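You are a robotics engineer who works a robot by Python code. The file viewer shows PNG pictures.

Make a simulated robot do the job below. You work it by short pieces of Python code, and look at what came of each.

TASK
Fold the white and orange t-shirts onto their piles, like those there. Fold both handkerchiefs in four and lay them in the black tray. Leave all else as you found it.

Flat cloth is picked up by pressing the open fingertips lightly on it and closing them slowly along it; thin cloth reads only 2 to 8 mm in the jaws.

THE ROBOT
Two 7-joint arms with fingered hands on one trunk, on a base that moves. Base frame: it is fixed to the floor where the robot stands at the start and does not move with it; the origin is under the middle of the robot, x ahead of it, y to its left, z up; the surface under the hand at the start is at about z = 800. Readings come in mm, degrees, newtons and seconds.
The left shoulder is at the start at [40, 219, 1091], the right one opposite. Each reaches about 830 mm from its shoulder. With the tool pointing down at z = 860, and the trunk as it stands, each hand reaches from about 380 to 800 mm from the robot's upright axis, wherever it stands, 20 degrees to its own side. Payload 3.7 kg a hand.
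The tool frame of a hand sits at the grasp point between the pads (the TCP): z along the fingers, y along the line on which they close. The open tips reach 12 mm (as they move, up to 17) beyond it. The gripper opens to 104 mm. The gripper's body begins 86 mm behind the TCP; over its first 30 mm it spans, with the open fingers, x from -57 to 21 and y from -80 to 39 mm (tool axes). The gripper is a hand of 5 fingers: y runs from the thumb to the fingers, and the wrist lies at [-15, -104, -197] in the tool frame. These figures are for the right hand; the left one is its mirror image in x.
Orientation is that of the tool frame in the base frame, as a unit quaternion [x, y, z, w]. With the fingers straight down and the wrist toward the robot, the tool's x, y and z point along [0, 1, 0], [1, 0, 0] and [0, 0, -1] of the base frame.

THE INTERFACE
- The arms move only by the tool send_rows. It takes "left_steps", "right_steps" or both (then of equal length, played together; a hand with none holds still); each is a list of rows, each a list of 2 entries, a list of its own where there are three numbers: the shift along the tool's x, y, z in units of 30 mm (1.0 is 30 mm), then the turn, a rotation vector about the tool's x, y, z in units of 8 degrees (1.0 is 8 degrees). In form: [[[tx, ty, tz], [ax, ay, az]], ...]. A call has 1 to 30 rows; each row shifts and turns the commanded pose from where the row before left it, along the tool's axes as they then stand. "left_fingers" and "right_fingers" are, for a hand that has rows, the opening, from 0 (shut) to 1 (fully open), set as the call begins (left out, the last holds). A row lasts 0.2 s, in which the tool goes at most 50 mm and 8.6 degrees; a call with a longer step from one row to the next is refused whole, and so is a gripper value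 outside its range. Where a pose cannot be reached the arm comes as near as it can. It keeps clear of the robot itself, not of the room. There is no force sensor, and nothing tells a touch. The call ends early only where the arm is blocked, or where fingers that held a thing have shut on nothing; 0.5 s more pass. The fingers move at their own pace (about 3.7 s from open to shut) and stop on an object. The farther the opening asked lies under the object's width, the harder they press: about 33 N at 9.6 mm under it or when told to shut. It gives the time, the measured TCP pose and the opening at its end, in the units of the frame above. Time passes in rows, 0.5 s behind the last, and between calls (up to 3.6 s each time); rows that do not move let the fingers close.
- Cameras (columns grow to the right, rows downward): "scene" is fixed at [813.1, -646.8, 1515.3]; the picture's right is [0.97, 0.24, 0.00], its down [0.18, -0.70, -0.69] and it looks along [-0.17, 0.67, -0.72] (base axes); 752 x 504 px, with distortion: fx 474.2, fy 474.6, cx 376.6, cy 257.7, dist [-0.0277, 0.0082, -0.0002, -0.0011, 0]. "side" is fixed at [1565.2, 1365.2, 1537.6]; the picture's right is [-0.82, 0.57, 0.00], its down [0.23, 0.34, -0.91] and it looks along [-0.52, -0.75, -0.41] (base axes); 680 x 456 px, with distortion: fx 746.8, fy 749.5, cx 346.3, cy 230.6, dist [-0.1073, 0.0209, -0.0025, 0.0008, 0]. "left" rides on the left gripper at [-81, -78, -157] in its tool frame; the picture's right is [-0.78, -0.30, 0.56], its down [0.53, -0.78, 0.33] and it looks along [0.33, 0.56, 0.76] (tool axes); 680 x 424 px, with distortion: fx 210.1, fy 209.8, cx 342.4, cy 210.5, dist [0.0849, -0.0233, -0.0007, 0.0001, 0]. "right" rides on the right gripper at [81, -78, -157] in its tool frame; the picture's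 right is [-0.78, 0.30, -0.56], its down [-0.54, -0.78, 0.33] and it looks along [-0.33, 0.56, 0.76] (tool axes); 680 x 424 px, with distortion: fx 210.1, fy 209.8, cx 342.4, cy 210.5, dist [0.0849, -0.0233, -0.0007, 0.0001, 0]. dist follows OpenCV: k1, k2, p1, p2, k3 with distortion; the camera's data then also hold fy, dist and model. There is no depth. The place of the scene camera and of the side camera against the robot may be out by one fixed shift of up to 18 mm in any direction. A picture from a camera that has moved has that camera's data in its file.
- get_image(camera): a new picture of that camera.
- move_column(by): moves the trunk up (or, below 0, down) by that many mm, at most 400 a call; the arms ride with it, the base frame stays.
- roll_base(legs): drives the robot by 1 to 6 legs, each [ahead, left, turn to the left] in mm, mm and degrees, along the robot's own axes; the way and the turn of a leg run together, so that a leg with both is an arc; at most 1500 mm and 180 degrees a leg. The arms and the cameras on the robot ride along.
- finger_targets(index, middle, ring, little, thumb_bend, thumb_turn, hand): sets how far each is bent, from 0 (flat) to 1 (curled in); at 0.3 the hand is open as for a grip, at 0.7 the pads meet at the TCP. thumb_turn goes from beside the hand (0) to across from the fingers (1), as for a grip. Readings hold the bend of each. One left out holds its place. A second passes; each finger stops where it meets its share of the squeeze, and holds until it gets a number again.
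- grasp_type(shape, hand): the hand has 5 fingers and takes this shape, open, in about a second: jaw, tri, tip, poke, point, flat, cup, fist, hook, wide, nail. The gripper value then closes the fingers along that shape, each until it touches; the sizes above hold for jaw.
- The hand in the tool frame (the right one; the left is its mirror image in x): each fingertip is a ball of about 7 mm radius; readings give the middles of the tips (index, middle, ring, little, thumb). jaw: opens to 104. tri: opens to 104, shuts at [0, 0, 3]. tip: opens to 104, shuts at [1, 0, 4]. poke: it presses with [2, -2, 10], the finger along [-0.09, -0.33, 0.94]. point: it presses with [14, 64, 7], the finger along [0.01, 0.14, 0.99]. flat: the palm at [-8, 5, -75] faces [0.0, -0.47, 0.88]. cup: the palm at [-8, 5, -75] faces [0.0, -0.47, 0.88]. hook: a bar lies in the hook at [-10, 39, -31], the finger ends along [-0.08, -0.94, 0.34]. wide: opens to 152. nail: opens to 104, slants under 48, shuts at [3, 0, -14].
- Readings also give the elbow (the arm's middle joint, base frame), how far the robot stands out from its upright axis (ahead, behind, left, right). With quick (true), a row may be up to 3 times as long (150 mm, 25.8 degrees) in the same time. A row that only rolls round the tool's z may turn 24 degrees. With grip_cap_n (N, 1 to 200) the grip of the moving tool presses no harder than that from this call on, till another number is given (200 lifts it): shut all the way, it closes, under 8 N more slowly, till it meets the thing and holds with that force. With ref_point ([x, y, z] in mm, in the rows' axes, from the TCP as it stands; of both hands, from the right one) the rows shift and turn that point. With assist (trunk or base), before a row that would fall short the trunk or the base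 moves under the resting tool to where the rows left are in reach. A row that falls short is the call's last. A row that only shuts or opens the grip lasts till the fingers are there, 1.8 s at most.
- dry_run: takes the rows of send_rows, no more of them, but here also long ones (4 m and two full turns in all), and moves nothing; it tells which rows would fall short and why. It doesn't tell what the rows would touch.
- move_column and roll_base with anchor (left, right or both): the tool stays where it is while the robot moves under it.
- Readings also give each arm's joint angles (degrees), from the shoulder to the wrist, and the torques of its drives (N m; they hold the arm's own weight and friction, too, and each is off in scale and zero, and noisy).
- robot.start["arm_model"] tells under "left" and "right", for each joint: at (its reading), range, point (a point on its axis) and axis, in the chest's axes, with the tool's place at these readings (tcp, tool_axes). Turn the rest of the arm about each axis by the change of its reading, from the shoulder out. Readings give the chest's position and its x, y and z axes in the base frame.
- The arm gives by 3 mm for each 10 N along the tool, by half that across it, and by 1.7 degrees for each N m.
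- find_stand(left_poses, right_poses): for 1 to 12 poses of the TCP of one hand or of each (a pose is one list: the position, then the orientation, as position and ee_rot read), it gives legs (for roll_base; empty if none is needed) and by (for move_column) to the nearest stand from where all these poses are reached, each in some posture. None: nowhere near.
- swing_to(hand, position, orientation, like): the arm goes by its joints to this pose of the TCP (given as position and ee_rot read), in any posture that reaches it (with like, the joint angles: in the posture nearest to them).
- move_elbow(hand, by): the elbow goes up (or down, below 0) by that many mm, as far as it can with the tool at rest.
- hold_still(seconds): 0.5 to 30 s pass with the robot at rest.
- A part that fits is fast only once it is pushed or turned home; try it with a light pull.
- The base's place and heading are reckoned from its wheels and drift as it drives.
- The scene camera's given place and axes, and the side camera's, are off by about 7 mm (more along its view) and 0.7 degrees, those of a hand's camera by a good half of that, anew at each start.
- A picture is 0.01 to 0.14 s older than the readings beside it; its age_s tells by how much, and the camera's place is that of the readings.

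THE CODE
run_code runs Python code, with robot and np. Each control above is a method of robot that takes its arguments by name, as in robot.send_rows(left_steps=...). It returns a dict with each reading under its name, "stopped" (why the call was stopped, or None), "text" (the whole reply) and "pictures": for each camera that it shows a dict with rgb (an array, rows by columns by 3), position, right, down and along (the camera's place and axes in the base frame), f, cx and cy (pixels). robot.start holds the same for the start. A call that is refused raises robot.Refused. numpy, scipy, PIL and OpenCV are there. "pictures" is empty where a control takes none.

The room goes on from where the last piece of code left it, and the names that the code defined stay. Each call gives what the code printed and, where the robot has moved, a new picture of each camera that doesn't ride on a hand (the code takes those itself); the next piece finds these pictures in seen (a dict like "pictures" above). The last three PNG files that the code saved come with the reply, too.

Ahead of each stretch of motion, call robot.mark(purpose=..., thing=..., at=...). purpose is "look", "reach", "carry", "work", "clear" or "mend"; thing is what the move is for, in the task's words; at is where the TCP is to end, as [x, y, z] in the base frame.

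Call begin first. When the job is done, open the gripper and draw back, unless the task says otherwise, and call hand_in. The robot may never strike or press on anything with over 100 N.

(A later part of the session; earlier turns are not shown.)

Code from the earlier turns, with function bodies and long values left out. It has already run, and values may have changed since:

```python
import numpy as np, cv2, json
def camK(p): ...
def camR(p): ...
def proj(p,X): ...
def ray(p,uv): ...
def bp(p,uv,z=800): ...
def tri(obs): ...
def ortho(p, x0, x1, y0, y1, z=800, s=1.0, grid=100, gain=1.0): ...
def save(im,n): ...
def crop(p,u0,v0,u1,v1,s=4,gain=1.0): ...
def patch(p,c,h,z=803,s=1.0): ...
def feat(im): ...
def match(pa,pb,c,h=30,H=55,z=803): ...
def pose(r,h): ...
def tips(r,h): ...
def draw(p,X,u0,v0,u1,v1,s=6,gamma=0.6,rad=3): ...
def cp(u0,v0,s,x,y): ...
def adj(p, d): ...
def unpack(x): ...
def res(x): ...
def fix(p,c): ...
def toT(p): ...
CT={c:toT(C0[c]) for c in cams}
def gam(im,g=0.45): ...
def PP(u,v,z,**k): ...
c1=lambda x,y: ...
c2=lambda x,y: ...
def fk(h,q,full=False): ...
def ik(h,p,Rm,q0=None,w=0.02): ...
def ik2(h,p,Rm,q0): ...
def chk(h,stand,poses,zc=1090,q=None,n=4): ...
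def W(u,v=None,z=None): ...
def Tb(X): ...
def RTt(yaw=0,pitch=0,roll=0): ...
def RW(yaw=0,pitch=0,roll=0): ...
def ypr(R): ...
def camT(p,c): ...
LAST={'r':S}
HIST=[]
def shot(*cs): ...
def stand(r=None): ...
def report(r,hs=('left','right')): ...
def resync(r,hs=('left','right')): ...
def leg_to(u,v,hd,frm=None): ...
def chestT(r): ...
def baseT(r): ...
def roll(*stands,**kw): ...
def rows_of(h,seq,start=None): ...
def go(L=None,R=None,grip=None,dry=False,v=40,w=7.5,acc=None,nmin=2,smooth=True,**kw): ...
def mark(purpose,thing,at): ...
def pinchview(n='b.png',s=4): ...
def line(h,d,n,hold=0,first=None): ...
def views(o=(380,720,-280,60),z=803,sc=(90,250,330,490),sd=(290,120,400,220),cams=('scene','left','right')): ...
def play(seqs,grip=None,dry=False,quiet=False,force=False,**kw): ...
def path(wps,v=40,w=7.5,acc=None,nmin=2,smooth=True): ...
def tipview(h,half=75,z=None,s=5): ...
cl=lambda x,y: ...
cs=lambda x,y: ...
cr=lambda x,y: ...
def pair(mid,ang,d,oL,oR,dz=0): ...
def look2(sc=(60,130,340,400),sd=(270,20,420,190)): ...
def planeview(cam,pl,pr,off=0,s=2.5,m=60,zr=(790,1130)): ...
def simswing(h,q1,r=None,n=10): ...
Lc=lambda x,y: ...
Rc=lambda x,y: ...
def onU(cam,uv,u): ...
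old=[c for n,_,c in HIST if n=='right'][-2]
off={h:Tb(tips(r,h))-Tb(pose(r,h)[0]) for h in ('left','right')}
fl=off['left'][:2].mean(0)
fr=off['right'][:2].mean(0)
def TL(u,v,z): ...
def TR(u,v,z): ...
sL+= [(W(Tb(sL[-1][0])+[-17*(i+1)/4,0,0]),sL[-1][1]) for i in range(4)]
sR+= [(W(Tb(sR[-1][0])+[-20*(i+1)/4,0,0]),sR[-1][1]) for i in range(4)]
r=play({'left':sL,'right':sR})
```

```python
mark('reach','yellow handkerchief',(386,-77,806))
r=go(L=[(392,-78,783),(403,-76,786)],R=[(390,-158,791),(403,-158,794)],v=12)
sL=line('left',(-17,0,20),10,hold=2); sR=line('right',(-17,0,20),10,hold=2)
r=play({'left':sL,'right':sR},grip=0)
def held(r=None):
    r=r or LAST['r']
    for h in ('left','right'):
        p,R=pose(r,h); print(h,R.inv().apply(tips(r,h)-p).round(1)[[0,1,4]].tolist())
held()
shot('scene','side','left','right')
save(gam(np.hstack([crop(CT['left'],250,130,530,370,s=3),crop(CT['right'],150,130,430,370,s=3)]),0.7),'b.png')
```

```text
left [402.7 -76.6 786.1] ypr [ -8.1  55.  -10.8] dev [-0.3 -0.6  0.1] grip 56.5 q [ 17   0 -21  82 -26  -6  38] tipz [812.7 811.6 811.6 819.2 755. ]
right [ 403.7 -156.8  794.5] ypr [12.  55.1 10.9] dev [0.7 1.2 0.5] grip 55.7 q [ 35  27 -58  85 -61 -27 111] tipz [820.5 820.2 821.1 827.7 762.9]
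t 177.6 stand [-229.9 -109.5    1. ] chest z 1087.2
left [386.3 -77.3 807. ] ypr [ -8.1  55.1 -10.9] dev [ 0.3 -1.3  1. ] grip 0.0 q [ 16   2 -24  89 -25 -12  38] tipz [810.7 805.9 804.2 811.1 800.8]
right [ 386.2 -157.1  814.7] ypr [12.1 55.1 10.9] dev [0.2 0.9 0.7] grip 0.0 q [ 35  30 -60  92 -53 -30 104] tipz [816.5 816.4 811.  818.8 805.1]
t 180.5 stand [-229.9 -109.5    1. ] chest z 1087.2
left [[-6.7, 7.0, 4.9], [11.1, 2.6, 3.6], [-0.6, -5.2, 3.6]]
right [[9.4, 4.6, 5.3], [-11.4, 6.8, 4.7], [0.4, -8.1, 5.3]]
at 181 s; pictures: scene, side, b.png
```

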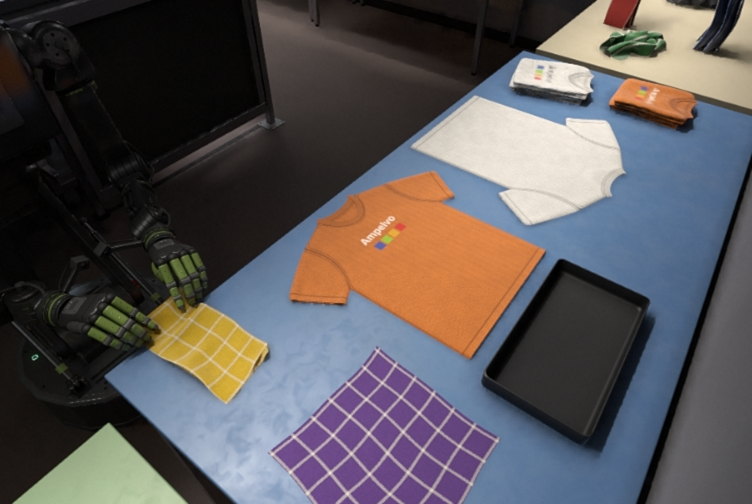

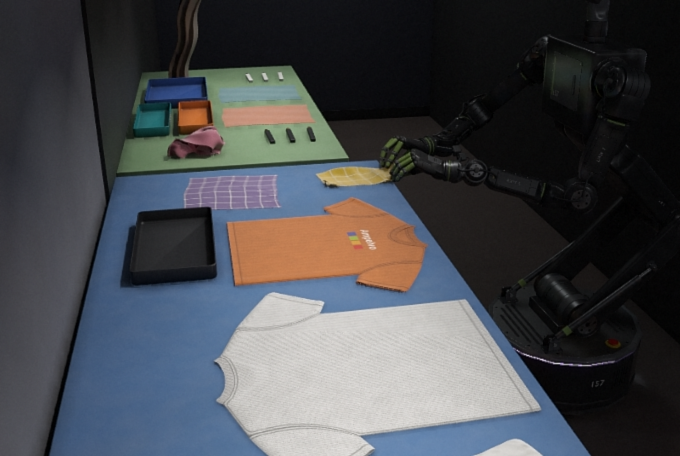

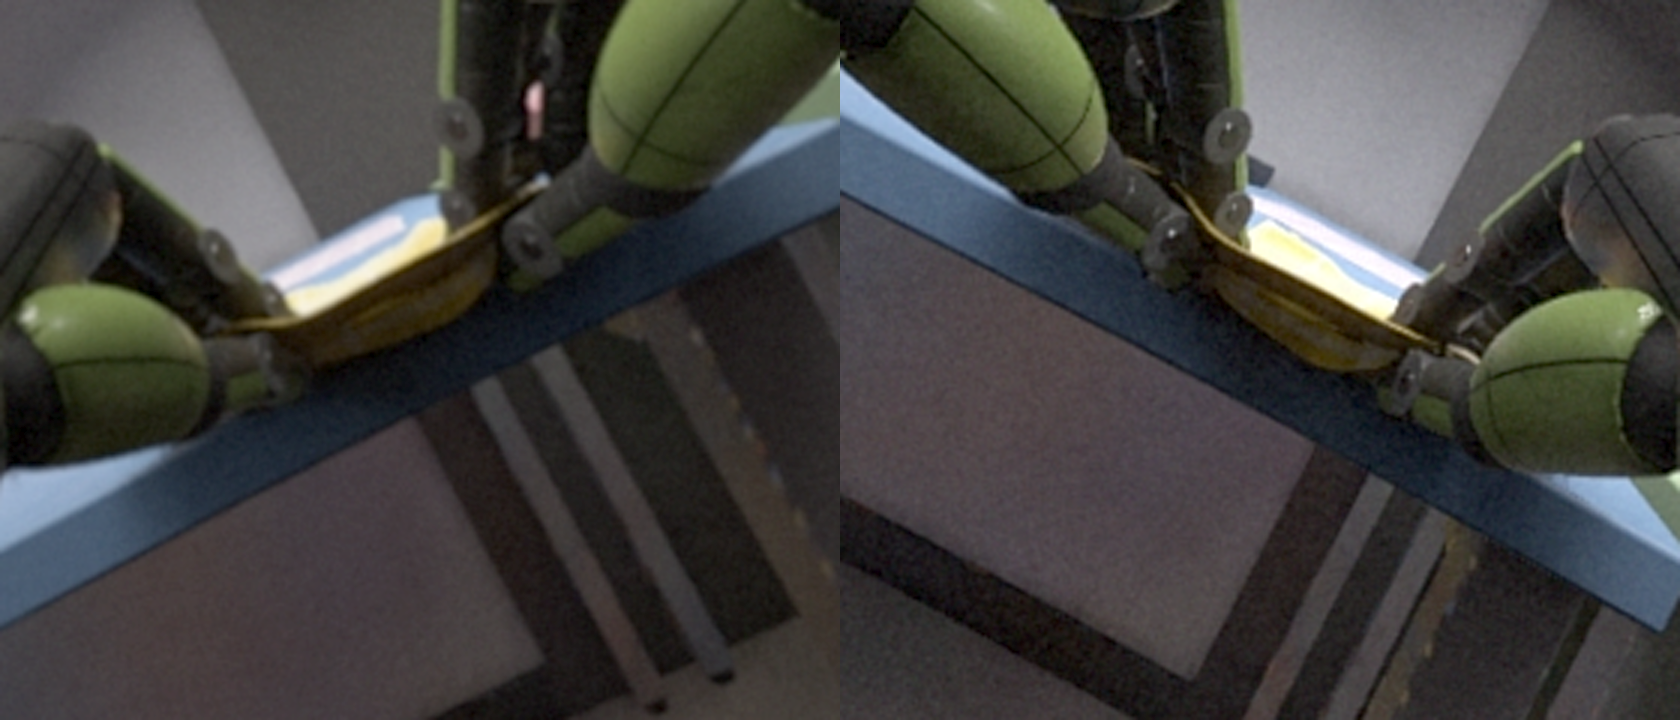

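```python
def side2(u,v,z,pitch,d=81,yaw=2):
    f=np.clip((55-pitch)/43,0,1); yw=10+5*f; ro=11+3*f
    e=np.array([-np.sin(np.radians(yaw)),np.cos(np.radians(yaw)),0])*d/2
    return tuple(np.array([u,v,z-3.5])+e)+(yaw-yw,pitch,-ro), tuple(np.array([u,v,z+3.5])-e)+(yaw+yw,pitch,ro)
ws=[side2(398,-117,850,46),side2(425,-115,930,30),side2(430,-112,1010,18),side2(412,-110,1075,12)]
mark('carry','yellow handkerchief',ws[-1][0])
r=go(L=[w[0] for w in ws],R=[w[1] for w in ws],v=35)
held()
look2(sc=(20,100,300,400),sd=(290,30,440,200))
```

```text
left [ 411.   -70.8 1071.7] ypr [-13.   11.8 -14. ] dev [ 0.4 -1.3  0.2] grip 0.0 q [ 78   9 -34  75  43 -86  29] tipz [1069.7 1065.1 1065.  1073.7 1067.7]
right [ 414.  -148.6 1079.2] ypr [17.3 12.2 13.7] dev [0.6 1.9 0.7] grip 0.0 q [104  28 -84  75  82 -57  39] tipz [1076.7 1073.6 1072.1 1082.3 1076.2]
t 183.6 stand [-229.9 -109.5    1. ] chest z 1087.4
left [[-8.8, 9.3, 6.3], [11.9, 1.1, 4.2], [-2.2, -1.9, 4.3]]
right [[7.2, 7.9, 6.2], [-12.8, 0.7, 2.9], [1.3, -1.7, 3.1]]
at 184 s; pictures: scene, side, a.png, b.png
```

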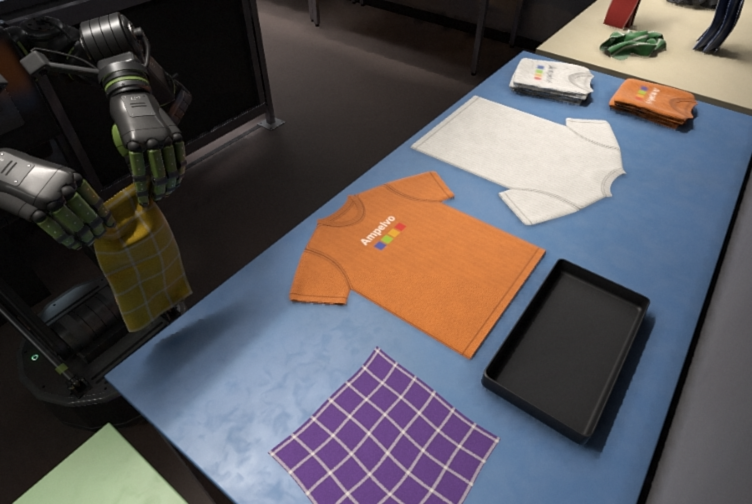

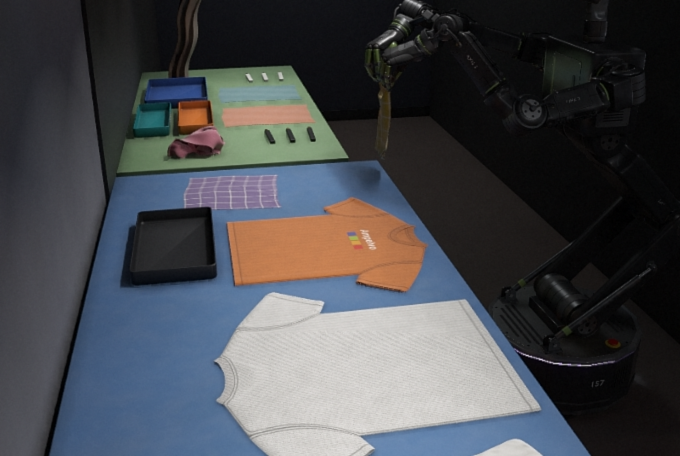

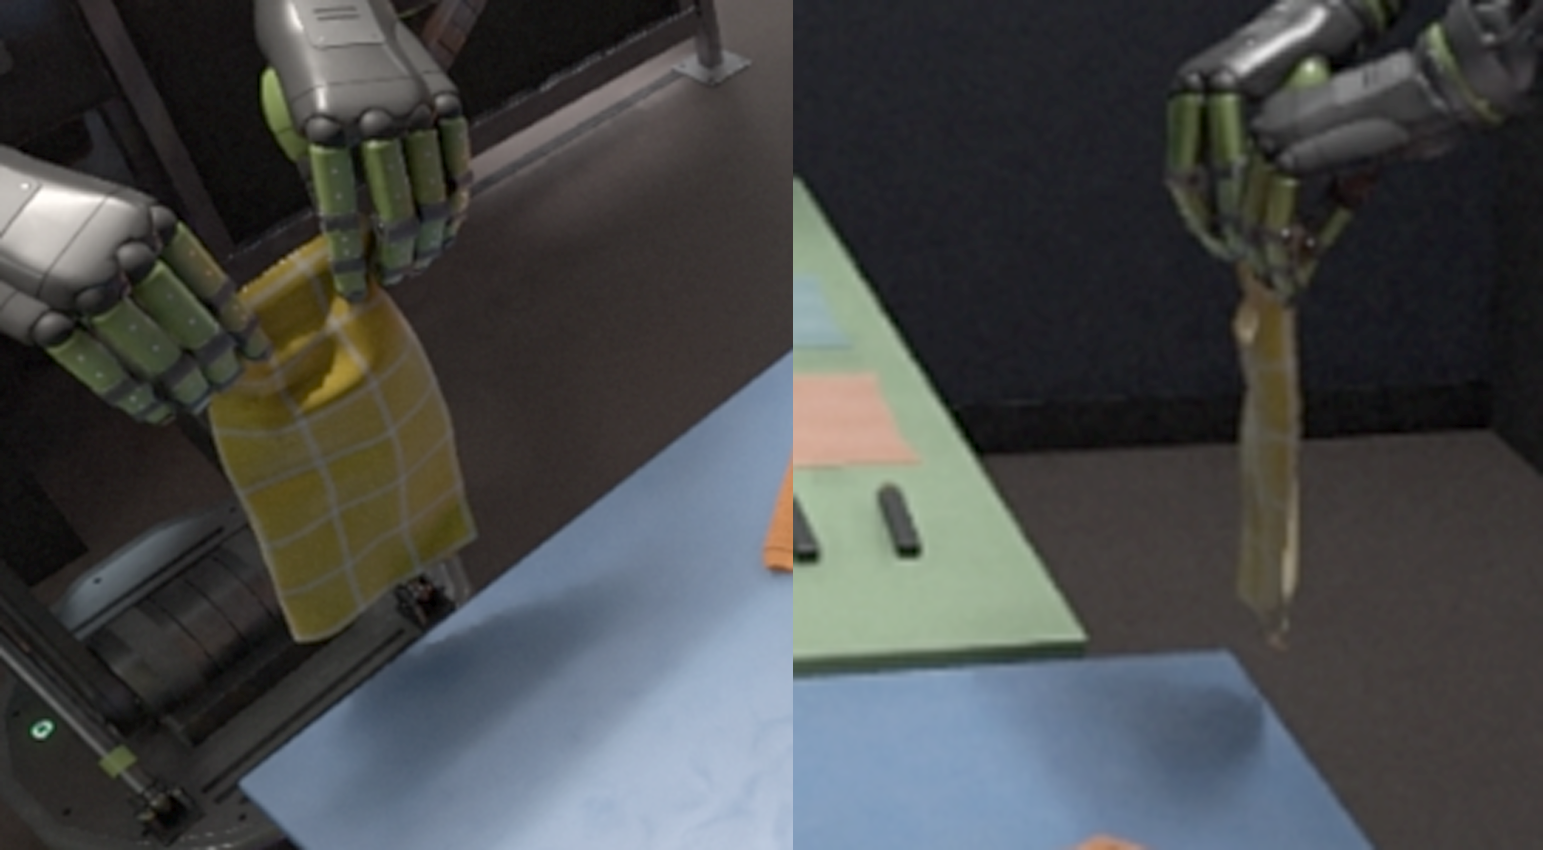

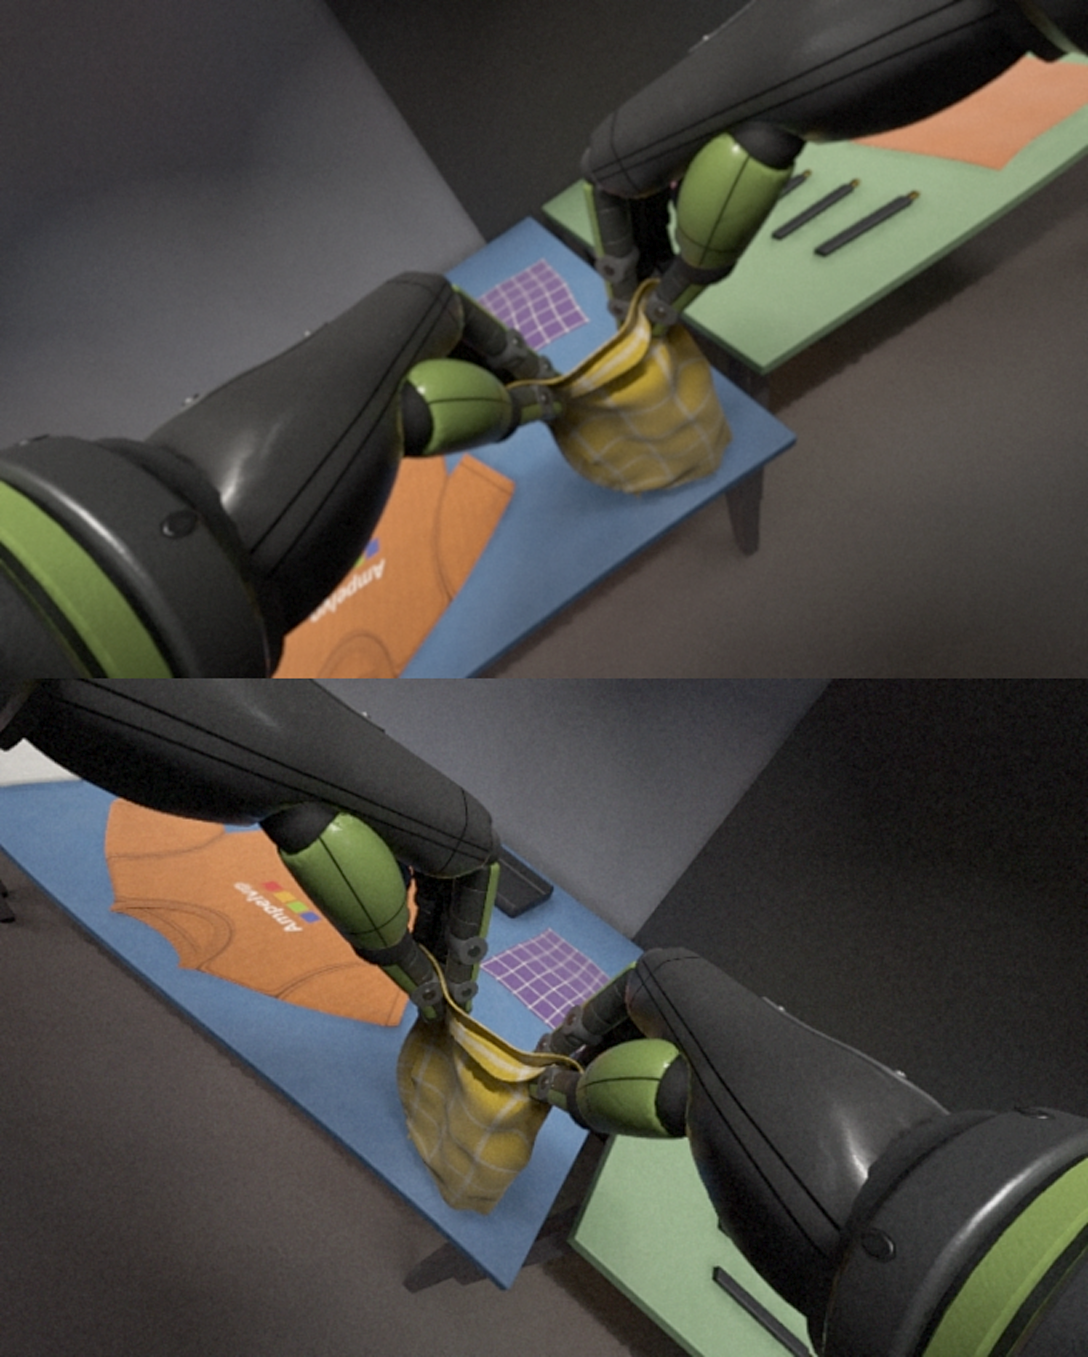

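```python
mark('carry','yellow handkerchief',(945,390,1072))
r=roll((300,352,-1))
look2(sc=(400,100,700,460),sd=(100,60,300,300))
save(np.hstack([ortho(CT[c],850,1200,50,520,z=835,s=1.15,grid=50,gain=2) for c in ('scene','left','right')]),'c.png')
```

```text
left [ 927.6  380.  1071.6] ypr [-14.3  11.9 -13.9] dev [0. 0. 0.] grip 0.0 q [ 78   9 -34  75  43 -86  29] tipz [1069.6 1065.  1065.  1073.7 1067.6]
right [ 929.4  302.4 1078.9] ypr [16.  12.1 13.8] dev [0. 0. 0.] grip 0.0 q [104  28 -84  75  82 -57  39] tipz [1076.4 1073.3 1071.8 1082.  1075.9]
t 188.5 stand [284.6 356.   -0.1] chest z 1087.4
at 189 s; pictures: scene, side, a.png, b.png, c.png
```

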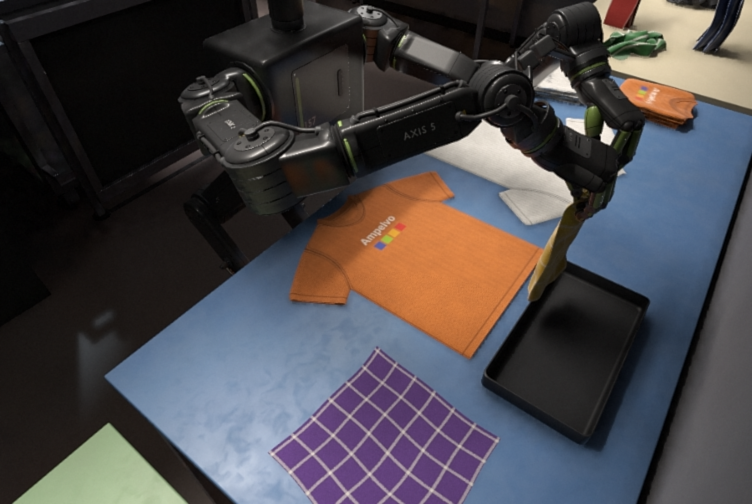

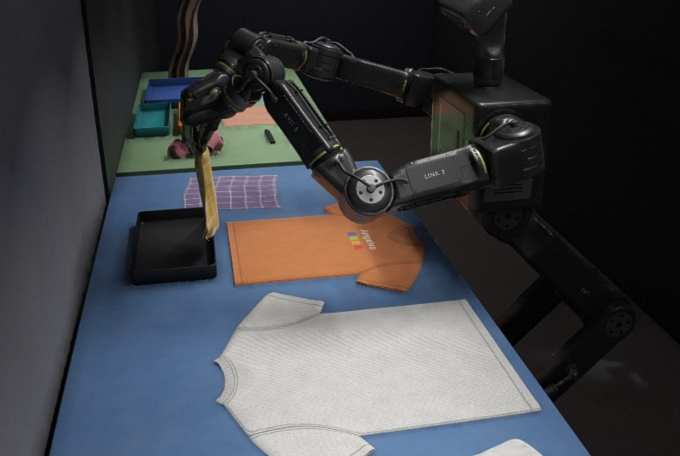

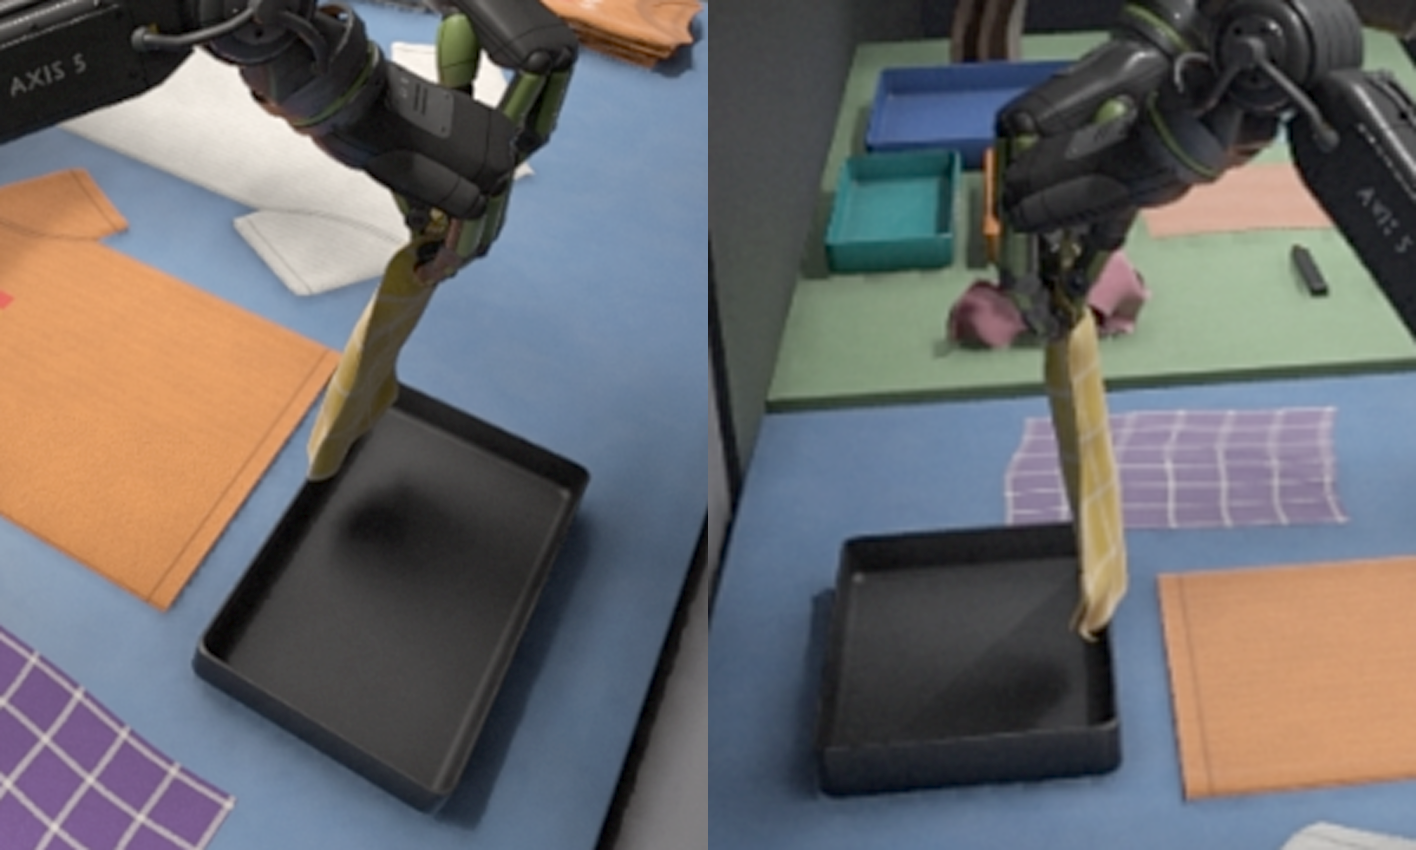

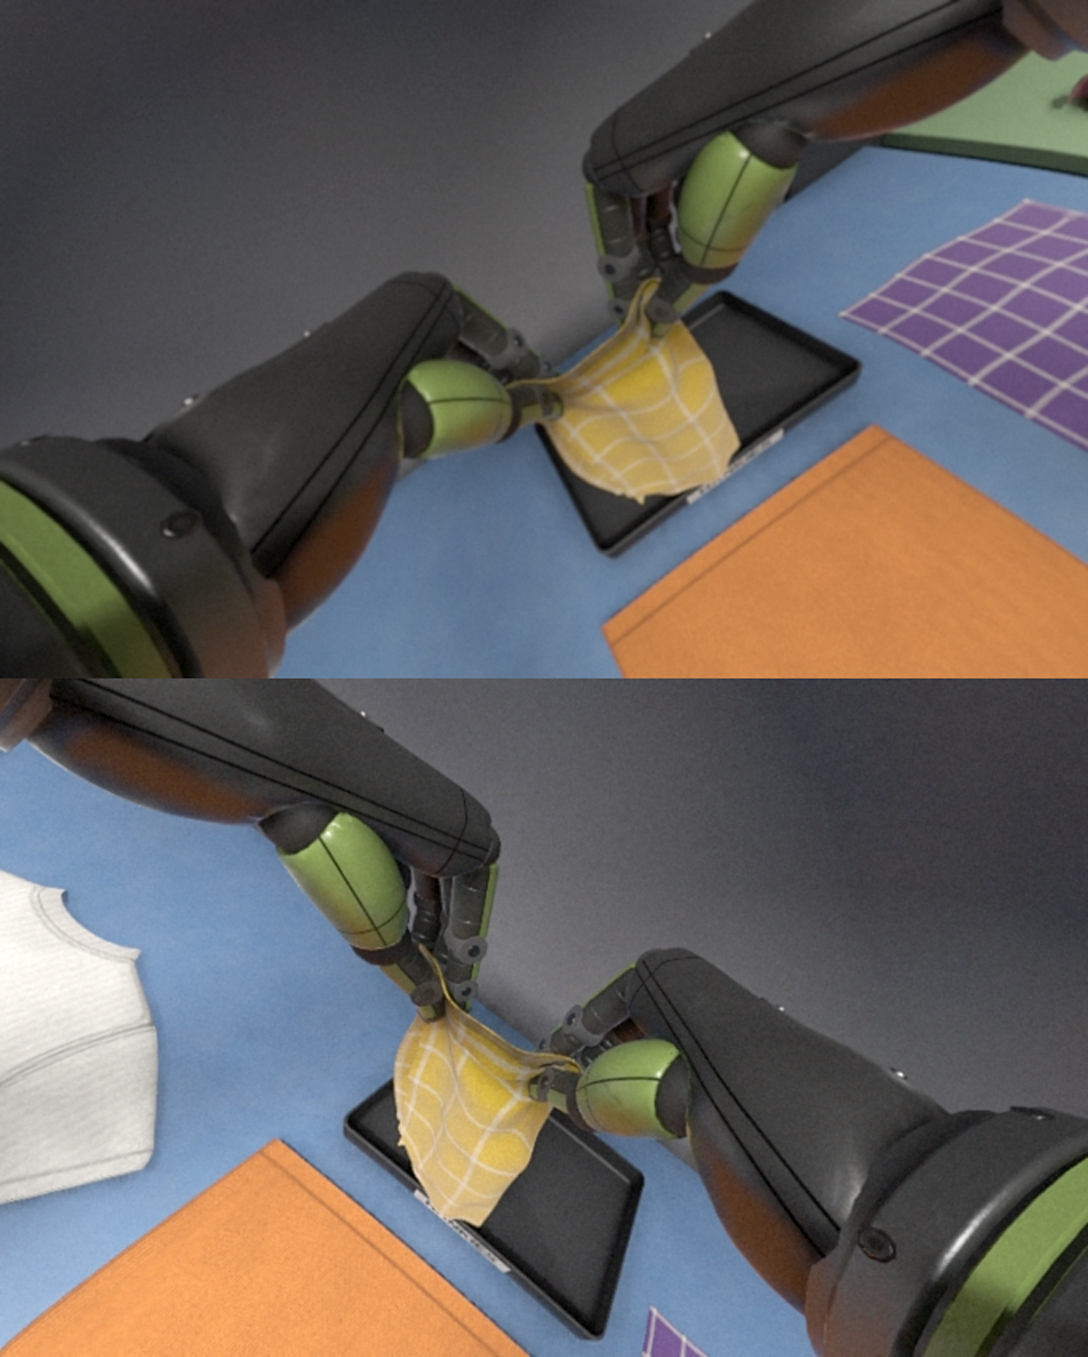

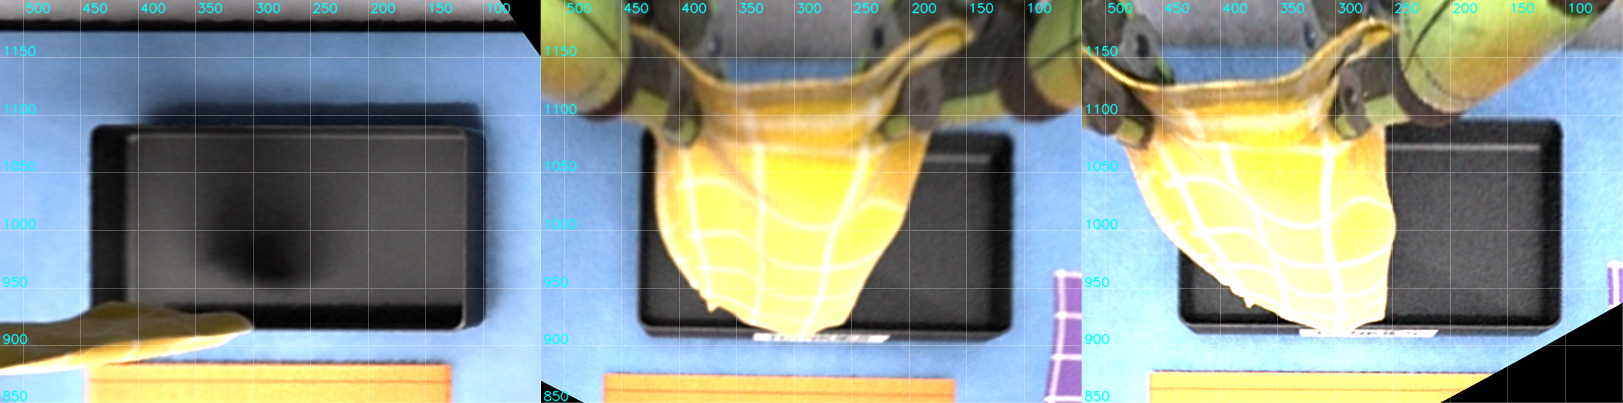

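```python
def side3(u,v,z,pitch,yw,ro,d=84,yaw=0,dz=7):
    e=np.array([-np.sin(np.radians(yaw)),np.cos(np.radians(yaw)),0])*d/2
    return tuple(np.array([u,v,z-dz/2])+e)+(yaw-yw,pitch,-ro), tuple(np.array([u,v,z+dz/2])-e)+(yaw+yw,pitch,ro)
prof=[(0,24,12,15,12),(10,-8,13,16,10),(43,-38,17,17,8),(88,-79,22,18,6),(120,-112,26,18,5)]
ws=[side3(956+du,338,1014+dz,p,yw,ro) for du,dz,p,yw,ro in prof]
mark('work','yellow handkerchief',ws[-1][0])
r=go(L=[w[0] for w in ws],R=[w[1] for w in ws],v=18)
def trayview(z=806):
    shot('scene','side','left','right')
    A=crop(CT['scene'],470,220,680,450,s=3.4,gain=1.3); B=crop(CT['side'],110,160,240,295,s=5.8,gain=1.3); n=min(len(A),len(B))
    save(np.hstack([A[:n],B[:n]]),'a.png'); pinchview(s=4)
    save(np.hstack([ortho(CT[c],880,1130,90,460,z=z,s=1.5,grid=50,gain=1.2) for c in ('scene','left','right')]),'c.png')
trayview()
```

```text
left [1076.9  378.5  898.1] ypr [-18.   25.8  -5.1] dev [ 0.9 -1.5 -0.4] grip 0.0 q [ 72  -1 -38  31  40 -35   0] tipz [897.2 893.9 895.9 906.6 893.6]
right [1078.1  297.2  905.4] ypr [18.2 25.8  5.1] dev [ 2.1  1.2 -0.1] grip 0.0 q [ 84   9 -84  35  77 -24  11] tipz [904.5 902.1 902.5 914.5 902. ]
t 192.2 stand [284.6 356.   -0.1] chest z 1088.6
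at 192 s; pictures: scene, side, a.png, b.png, c.png
```

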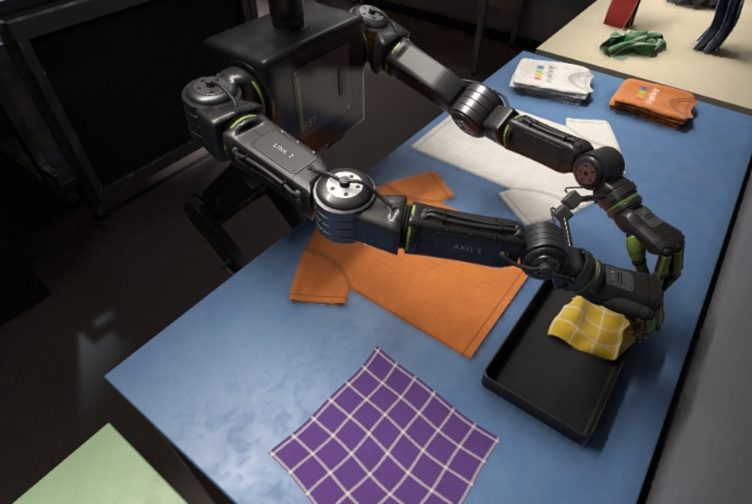

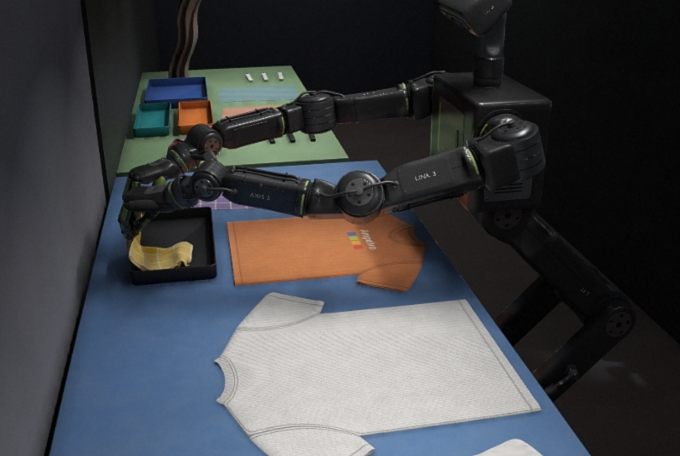

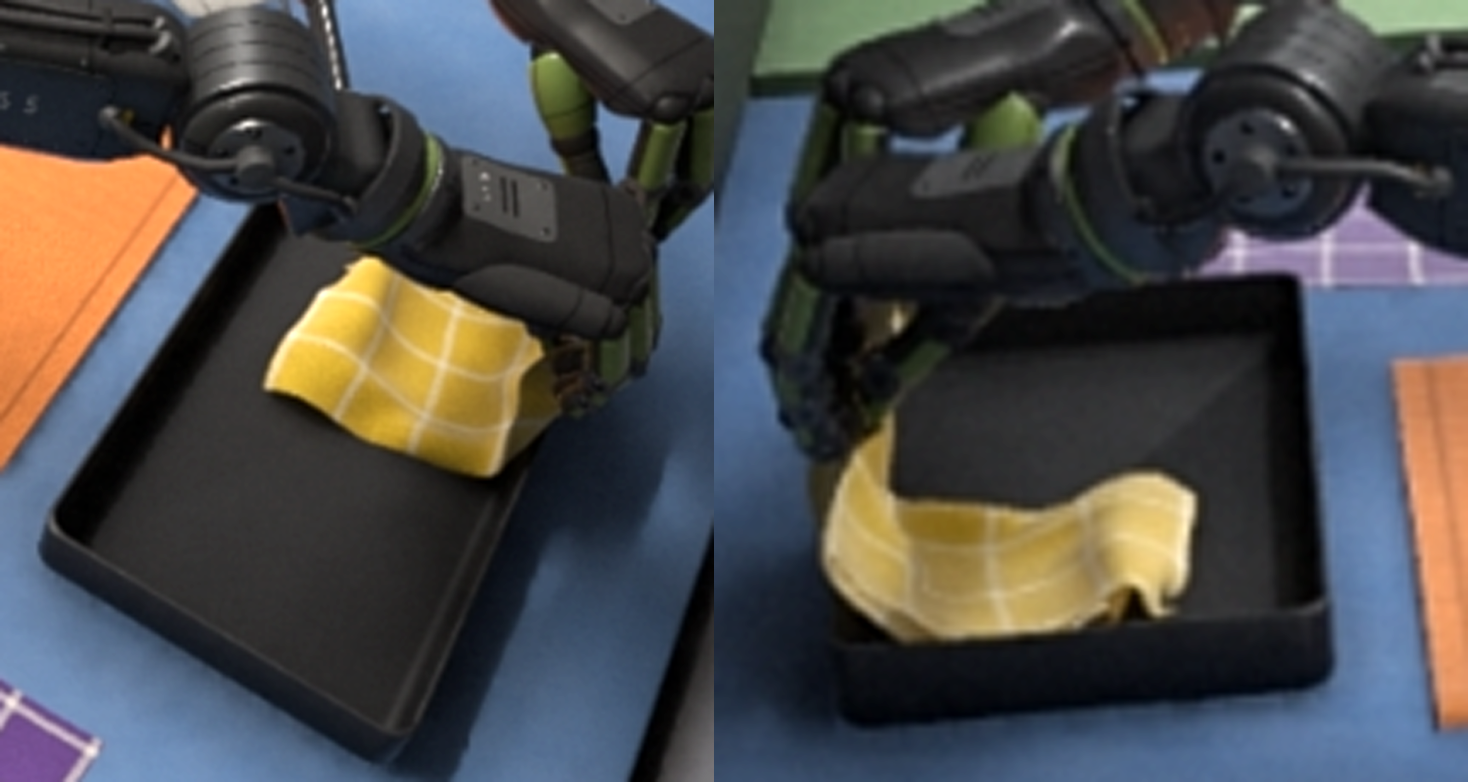

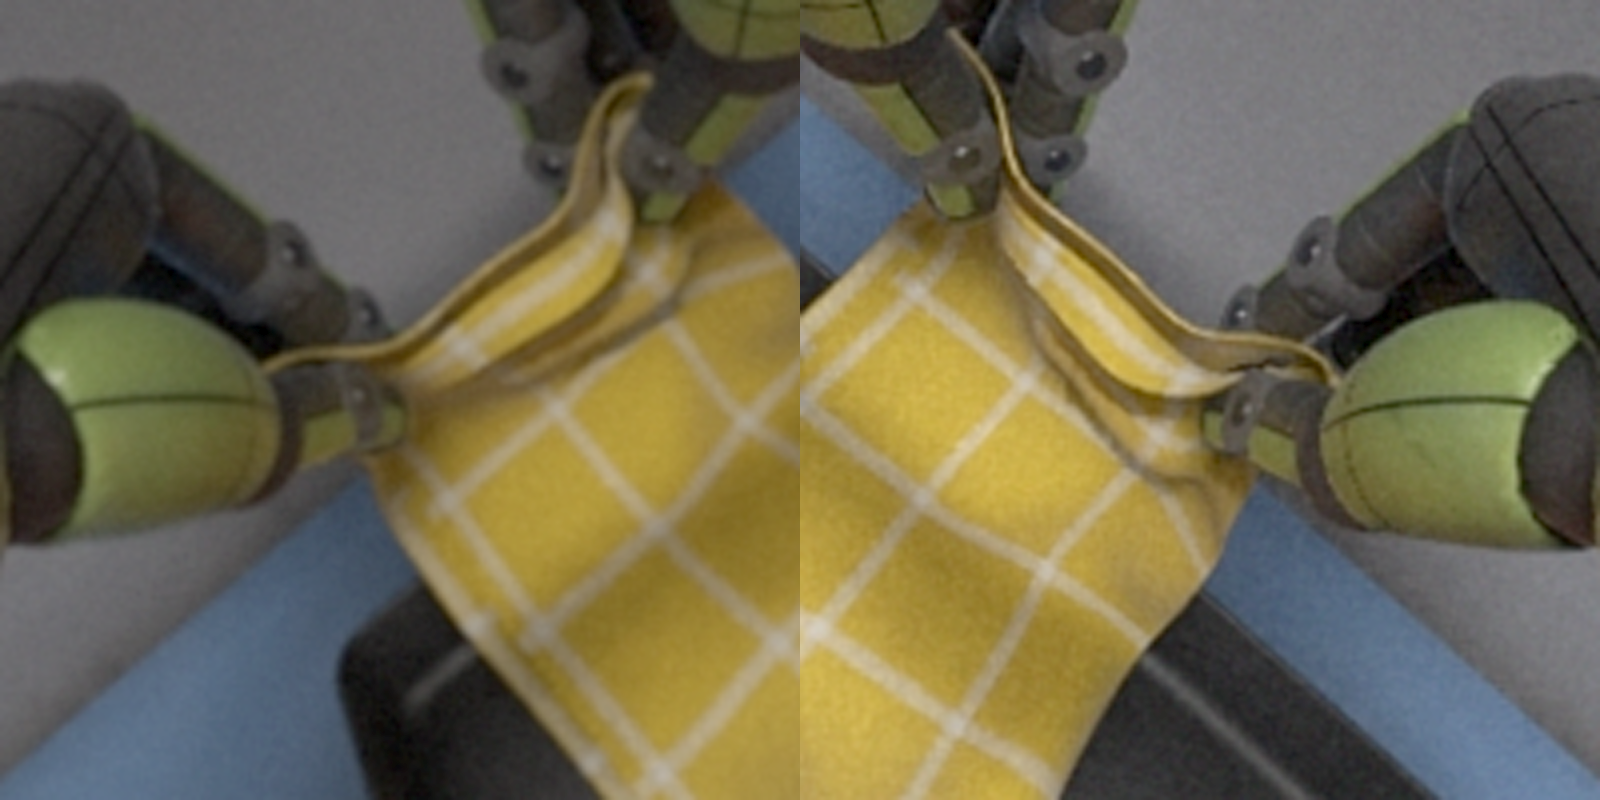

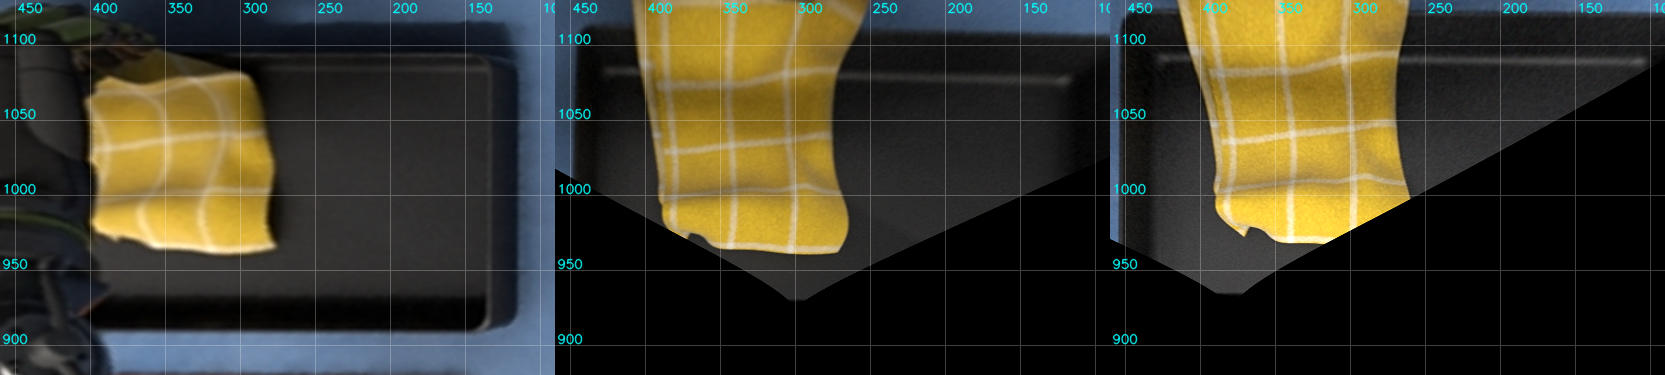

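```python
shot('scene','side','left','right')
save(gam(crop(CT['side'],150,225,205,280,s=14),0.7),'a.png'); save(gam(crop(CT['scene'],535,285,630,370,s=9),0.7),'b.png')
save(gam(np.hstack([crop(CT['left'],380,280,600,424,s=3.8),crop(CT['right'],80,280,300,424,s=3.8)]),0.8),'c.png')
```

```text
at 192 s; pictures: a.png, b.png, c.png
```

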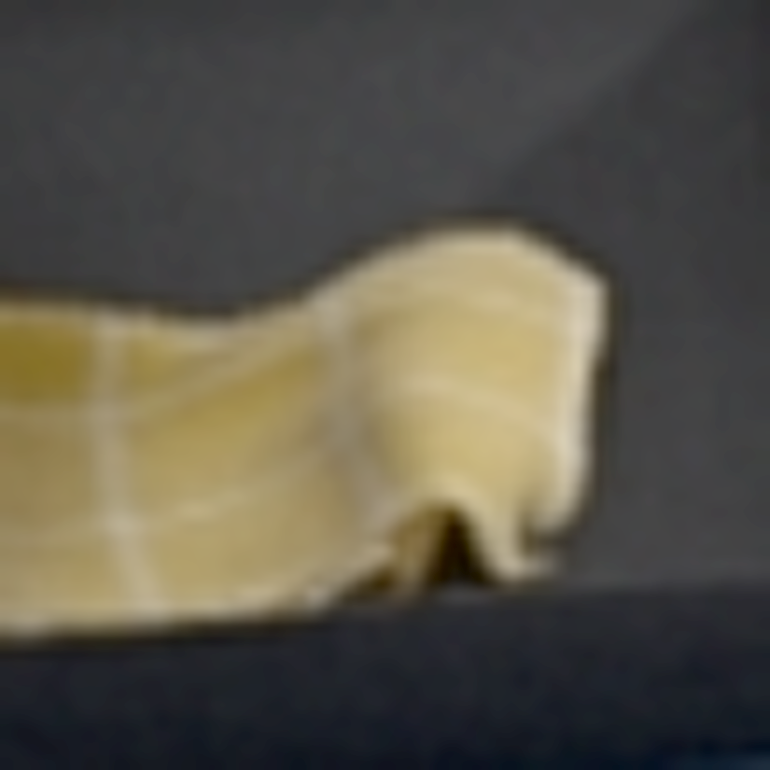

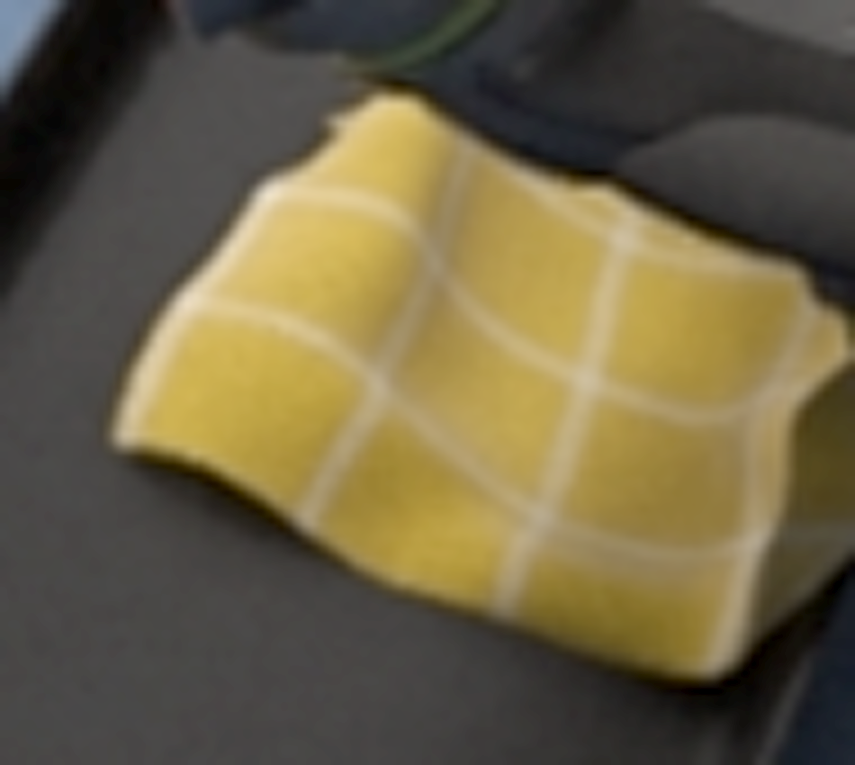

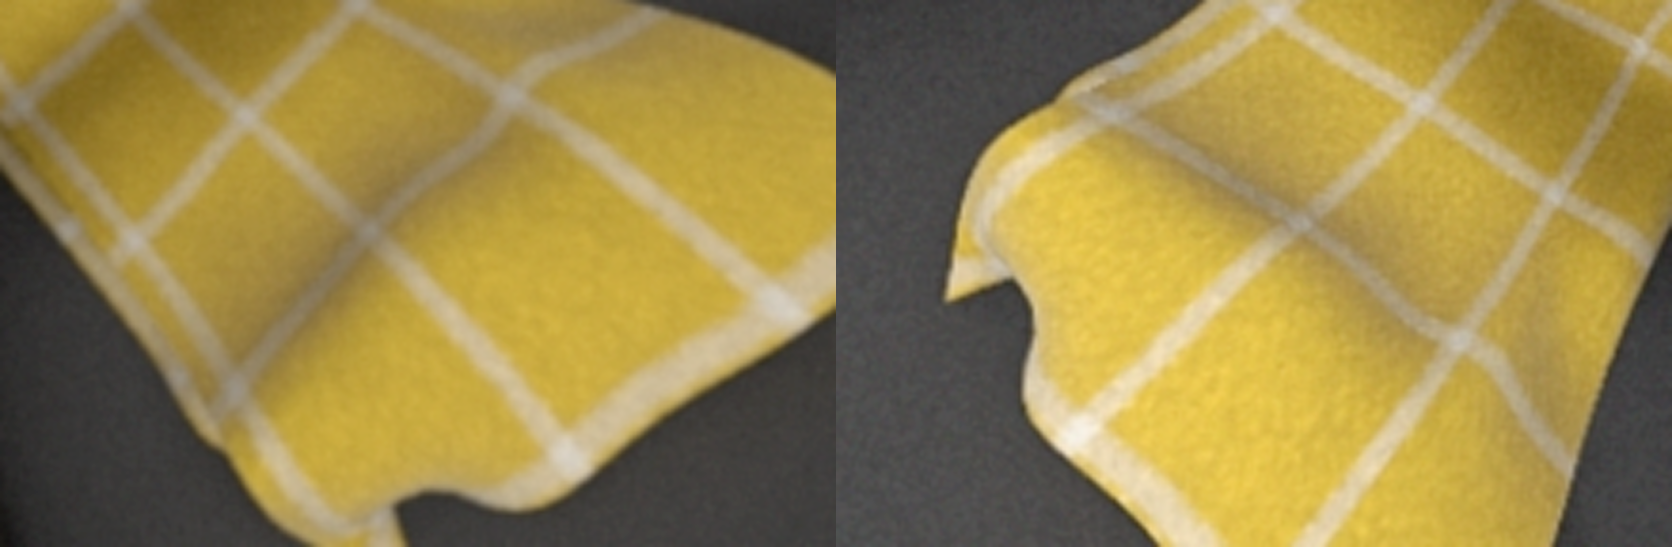

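```python
prof=[(1060,965,22,18,6),(1020,1022,17,17,8),(965,1034,13,16,10),(938,1030,12,16,10)]
ws=[side3(u,338,z,p,yw,ro) for u,z,p,yw,ro in prof]
mark('mend','yellow handkerchief',ws[-1][0])
r=go(L=[w[0] for w in ws],R=[w[1] for w in ws],v=28)
trayview()
```

```text
left [ 938.   379.1 1026.5] ypr [-15.9  12.1  -9.9] dev [ 0.  -0.9  0. ] grip 0.0 q [ 74  10 -38  76  40 -81  27] tipz [1023.9 1020.7 1021.7 1031.6 1022.3]
right [ 938.2  297.5 1034. ] ypr [16.  12.2 10.1] dev [0.2 1.5 0.5] grip 0.0 q [102  28 -88  77  76 -54  41] tipz [1031.4 1029.2 1028.6 1039.8 1030.9]
t 194.6 stand [284.6 356.   -0.1] chest z 1087.8
at 195 s; pictures: scene, side, a.png, b.png, c.png
```

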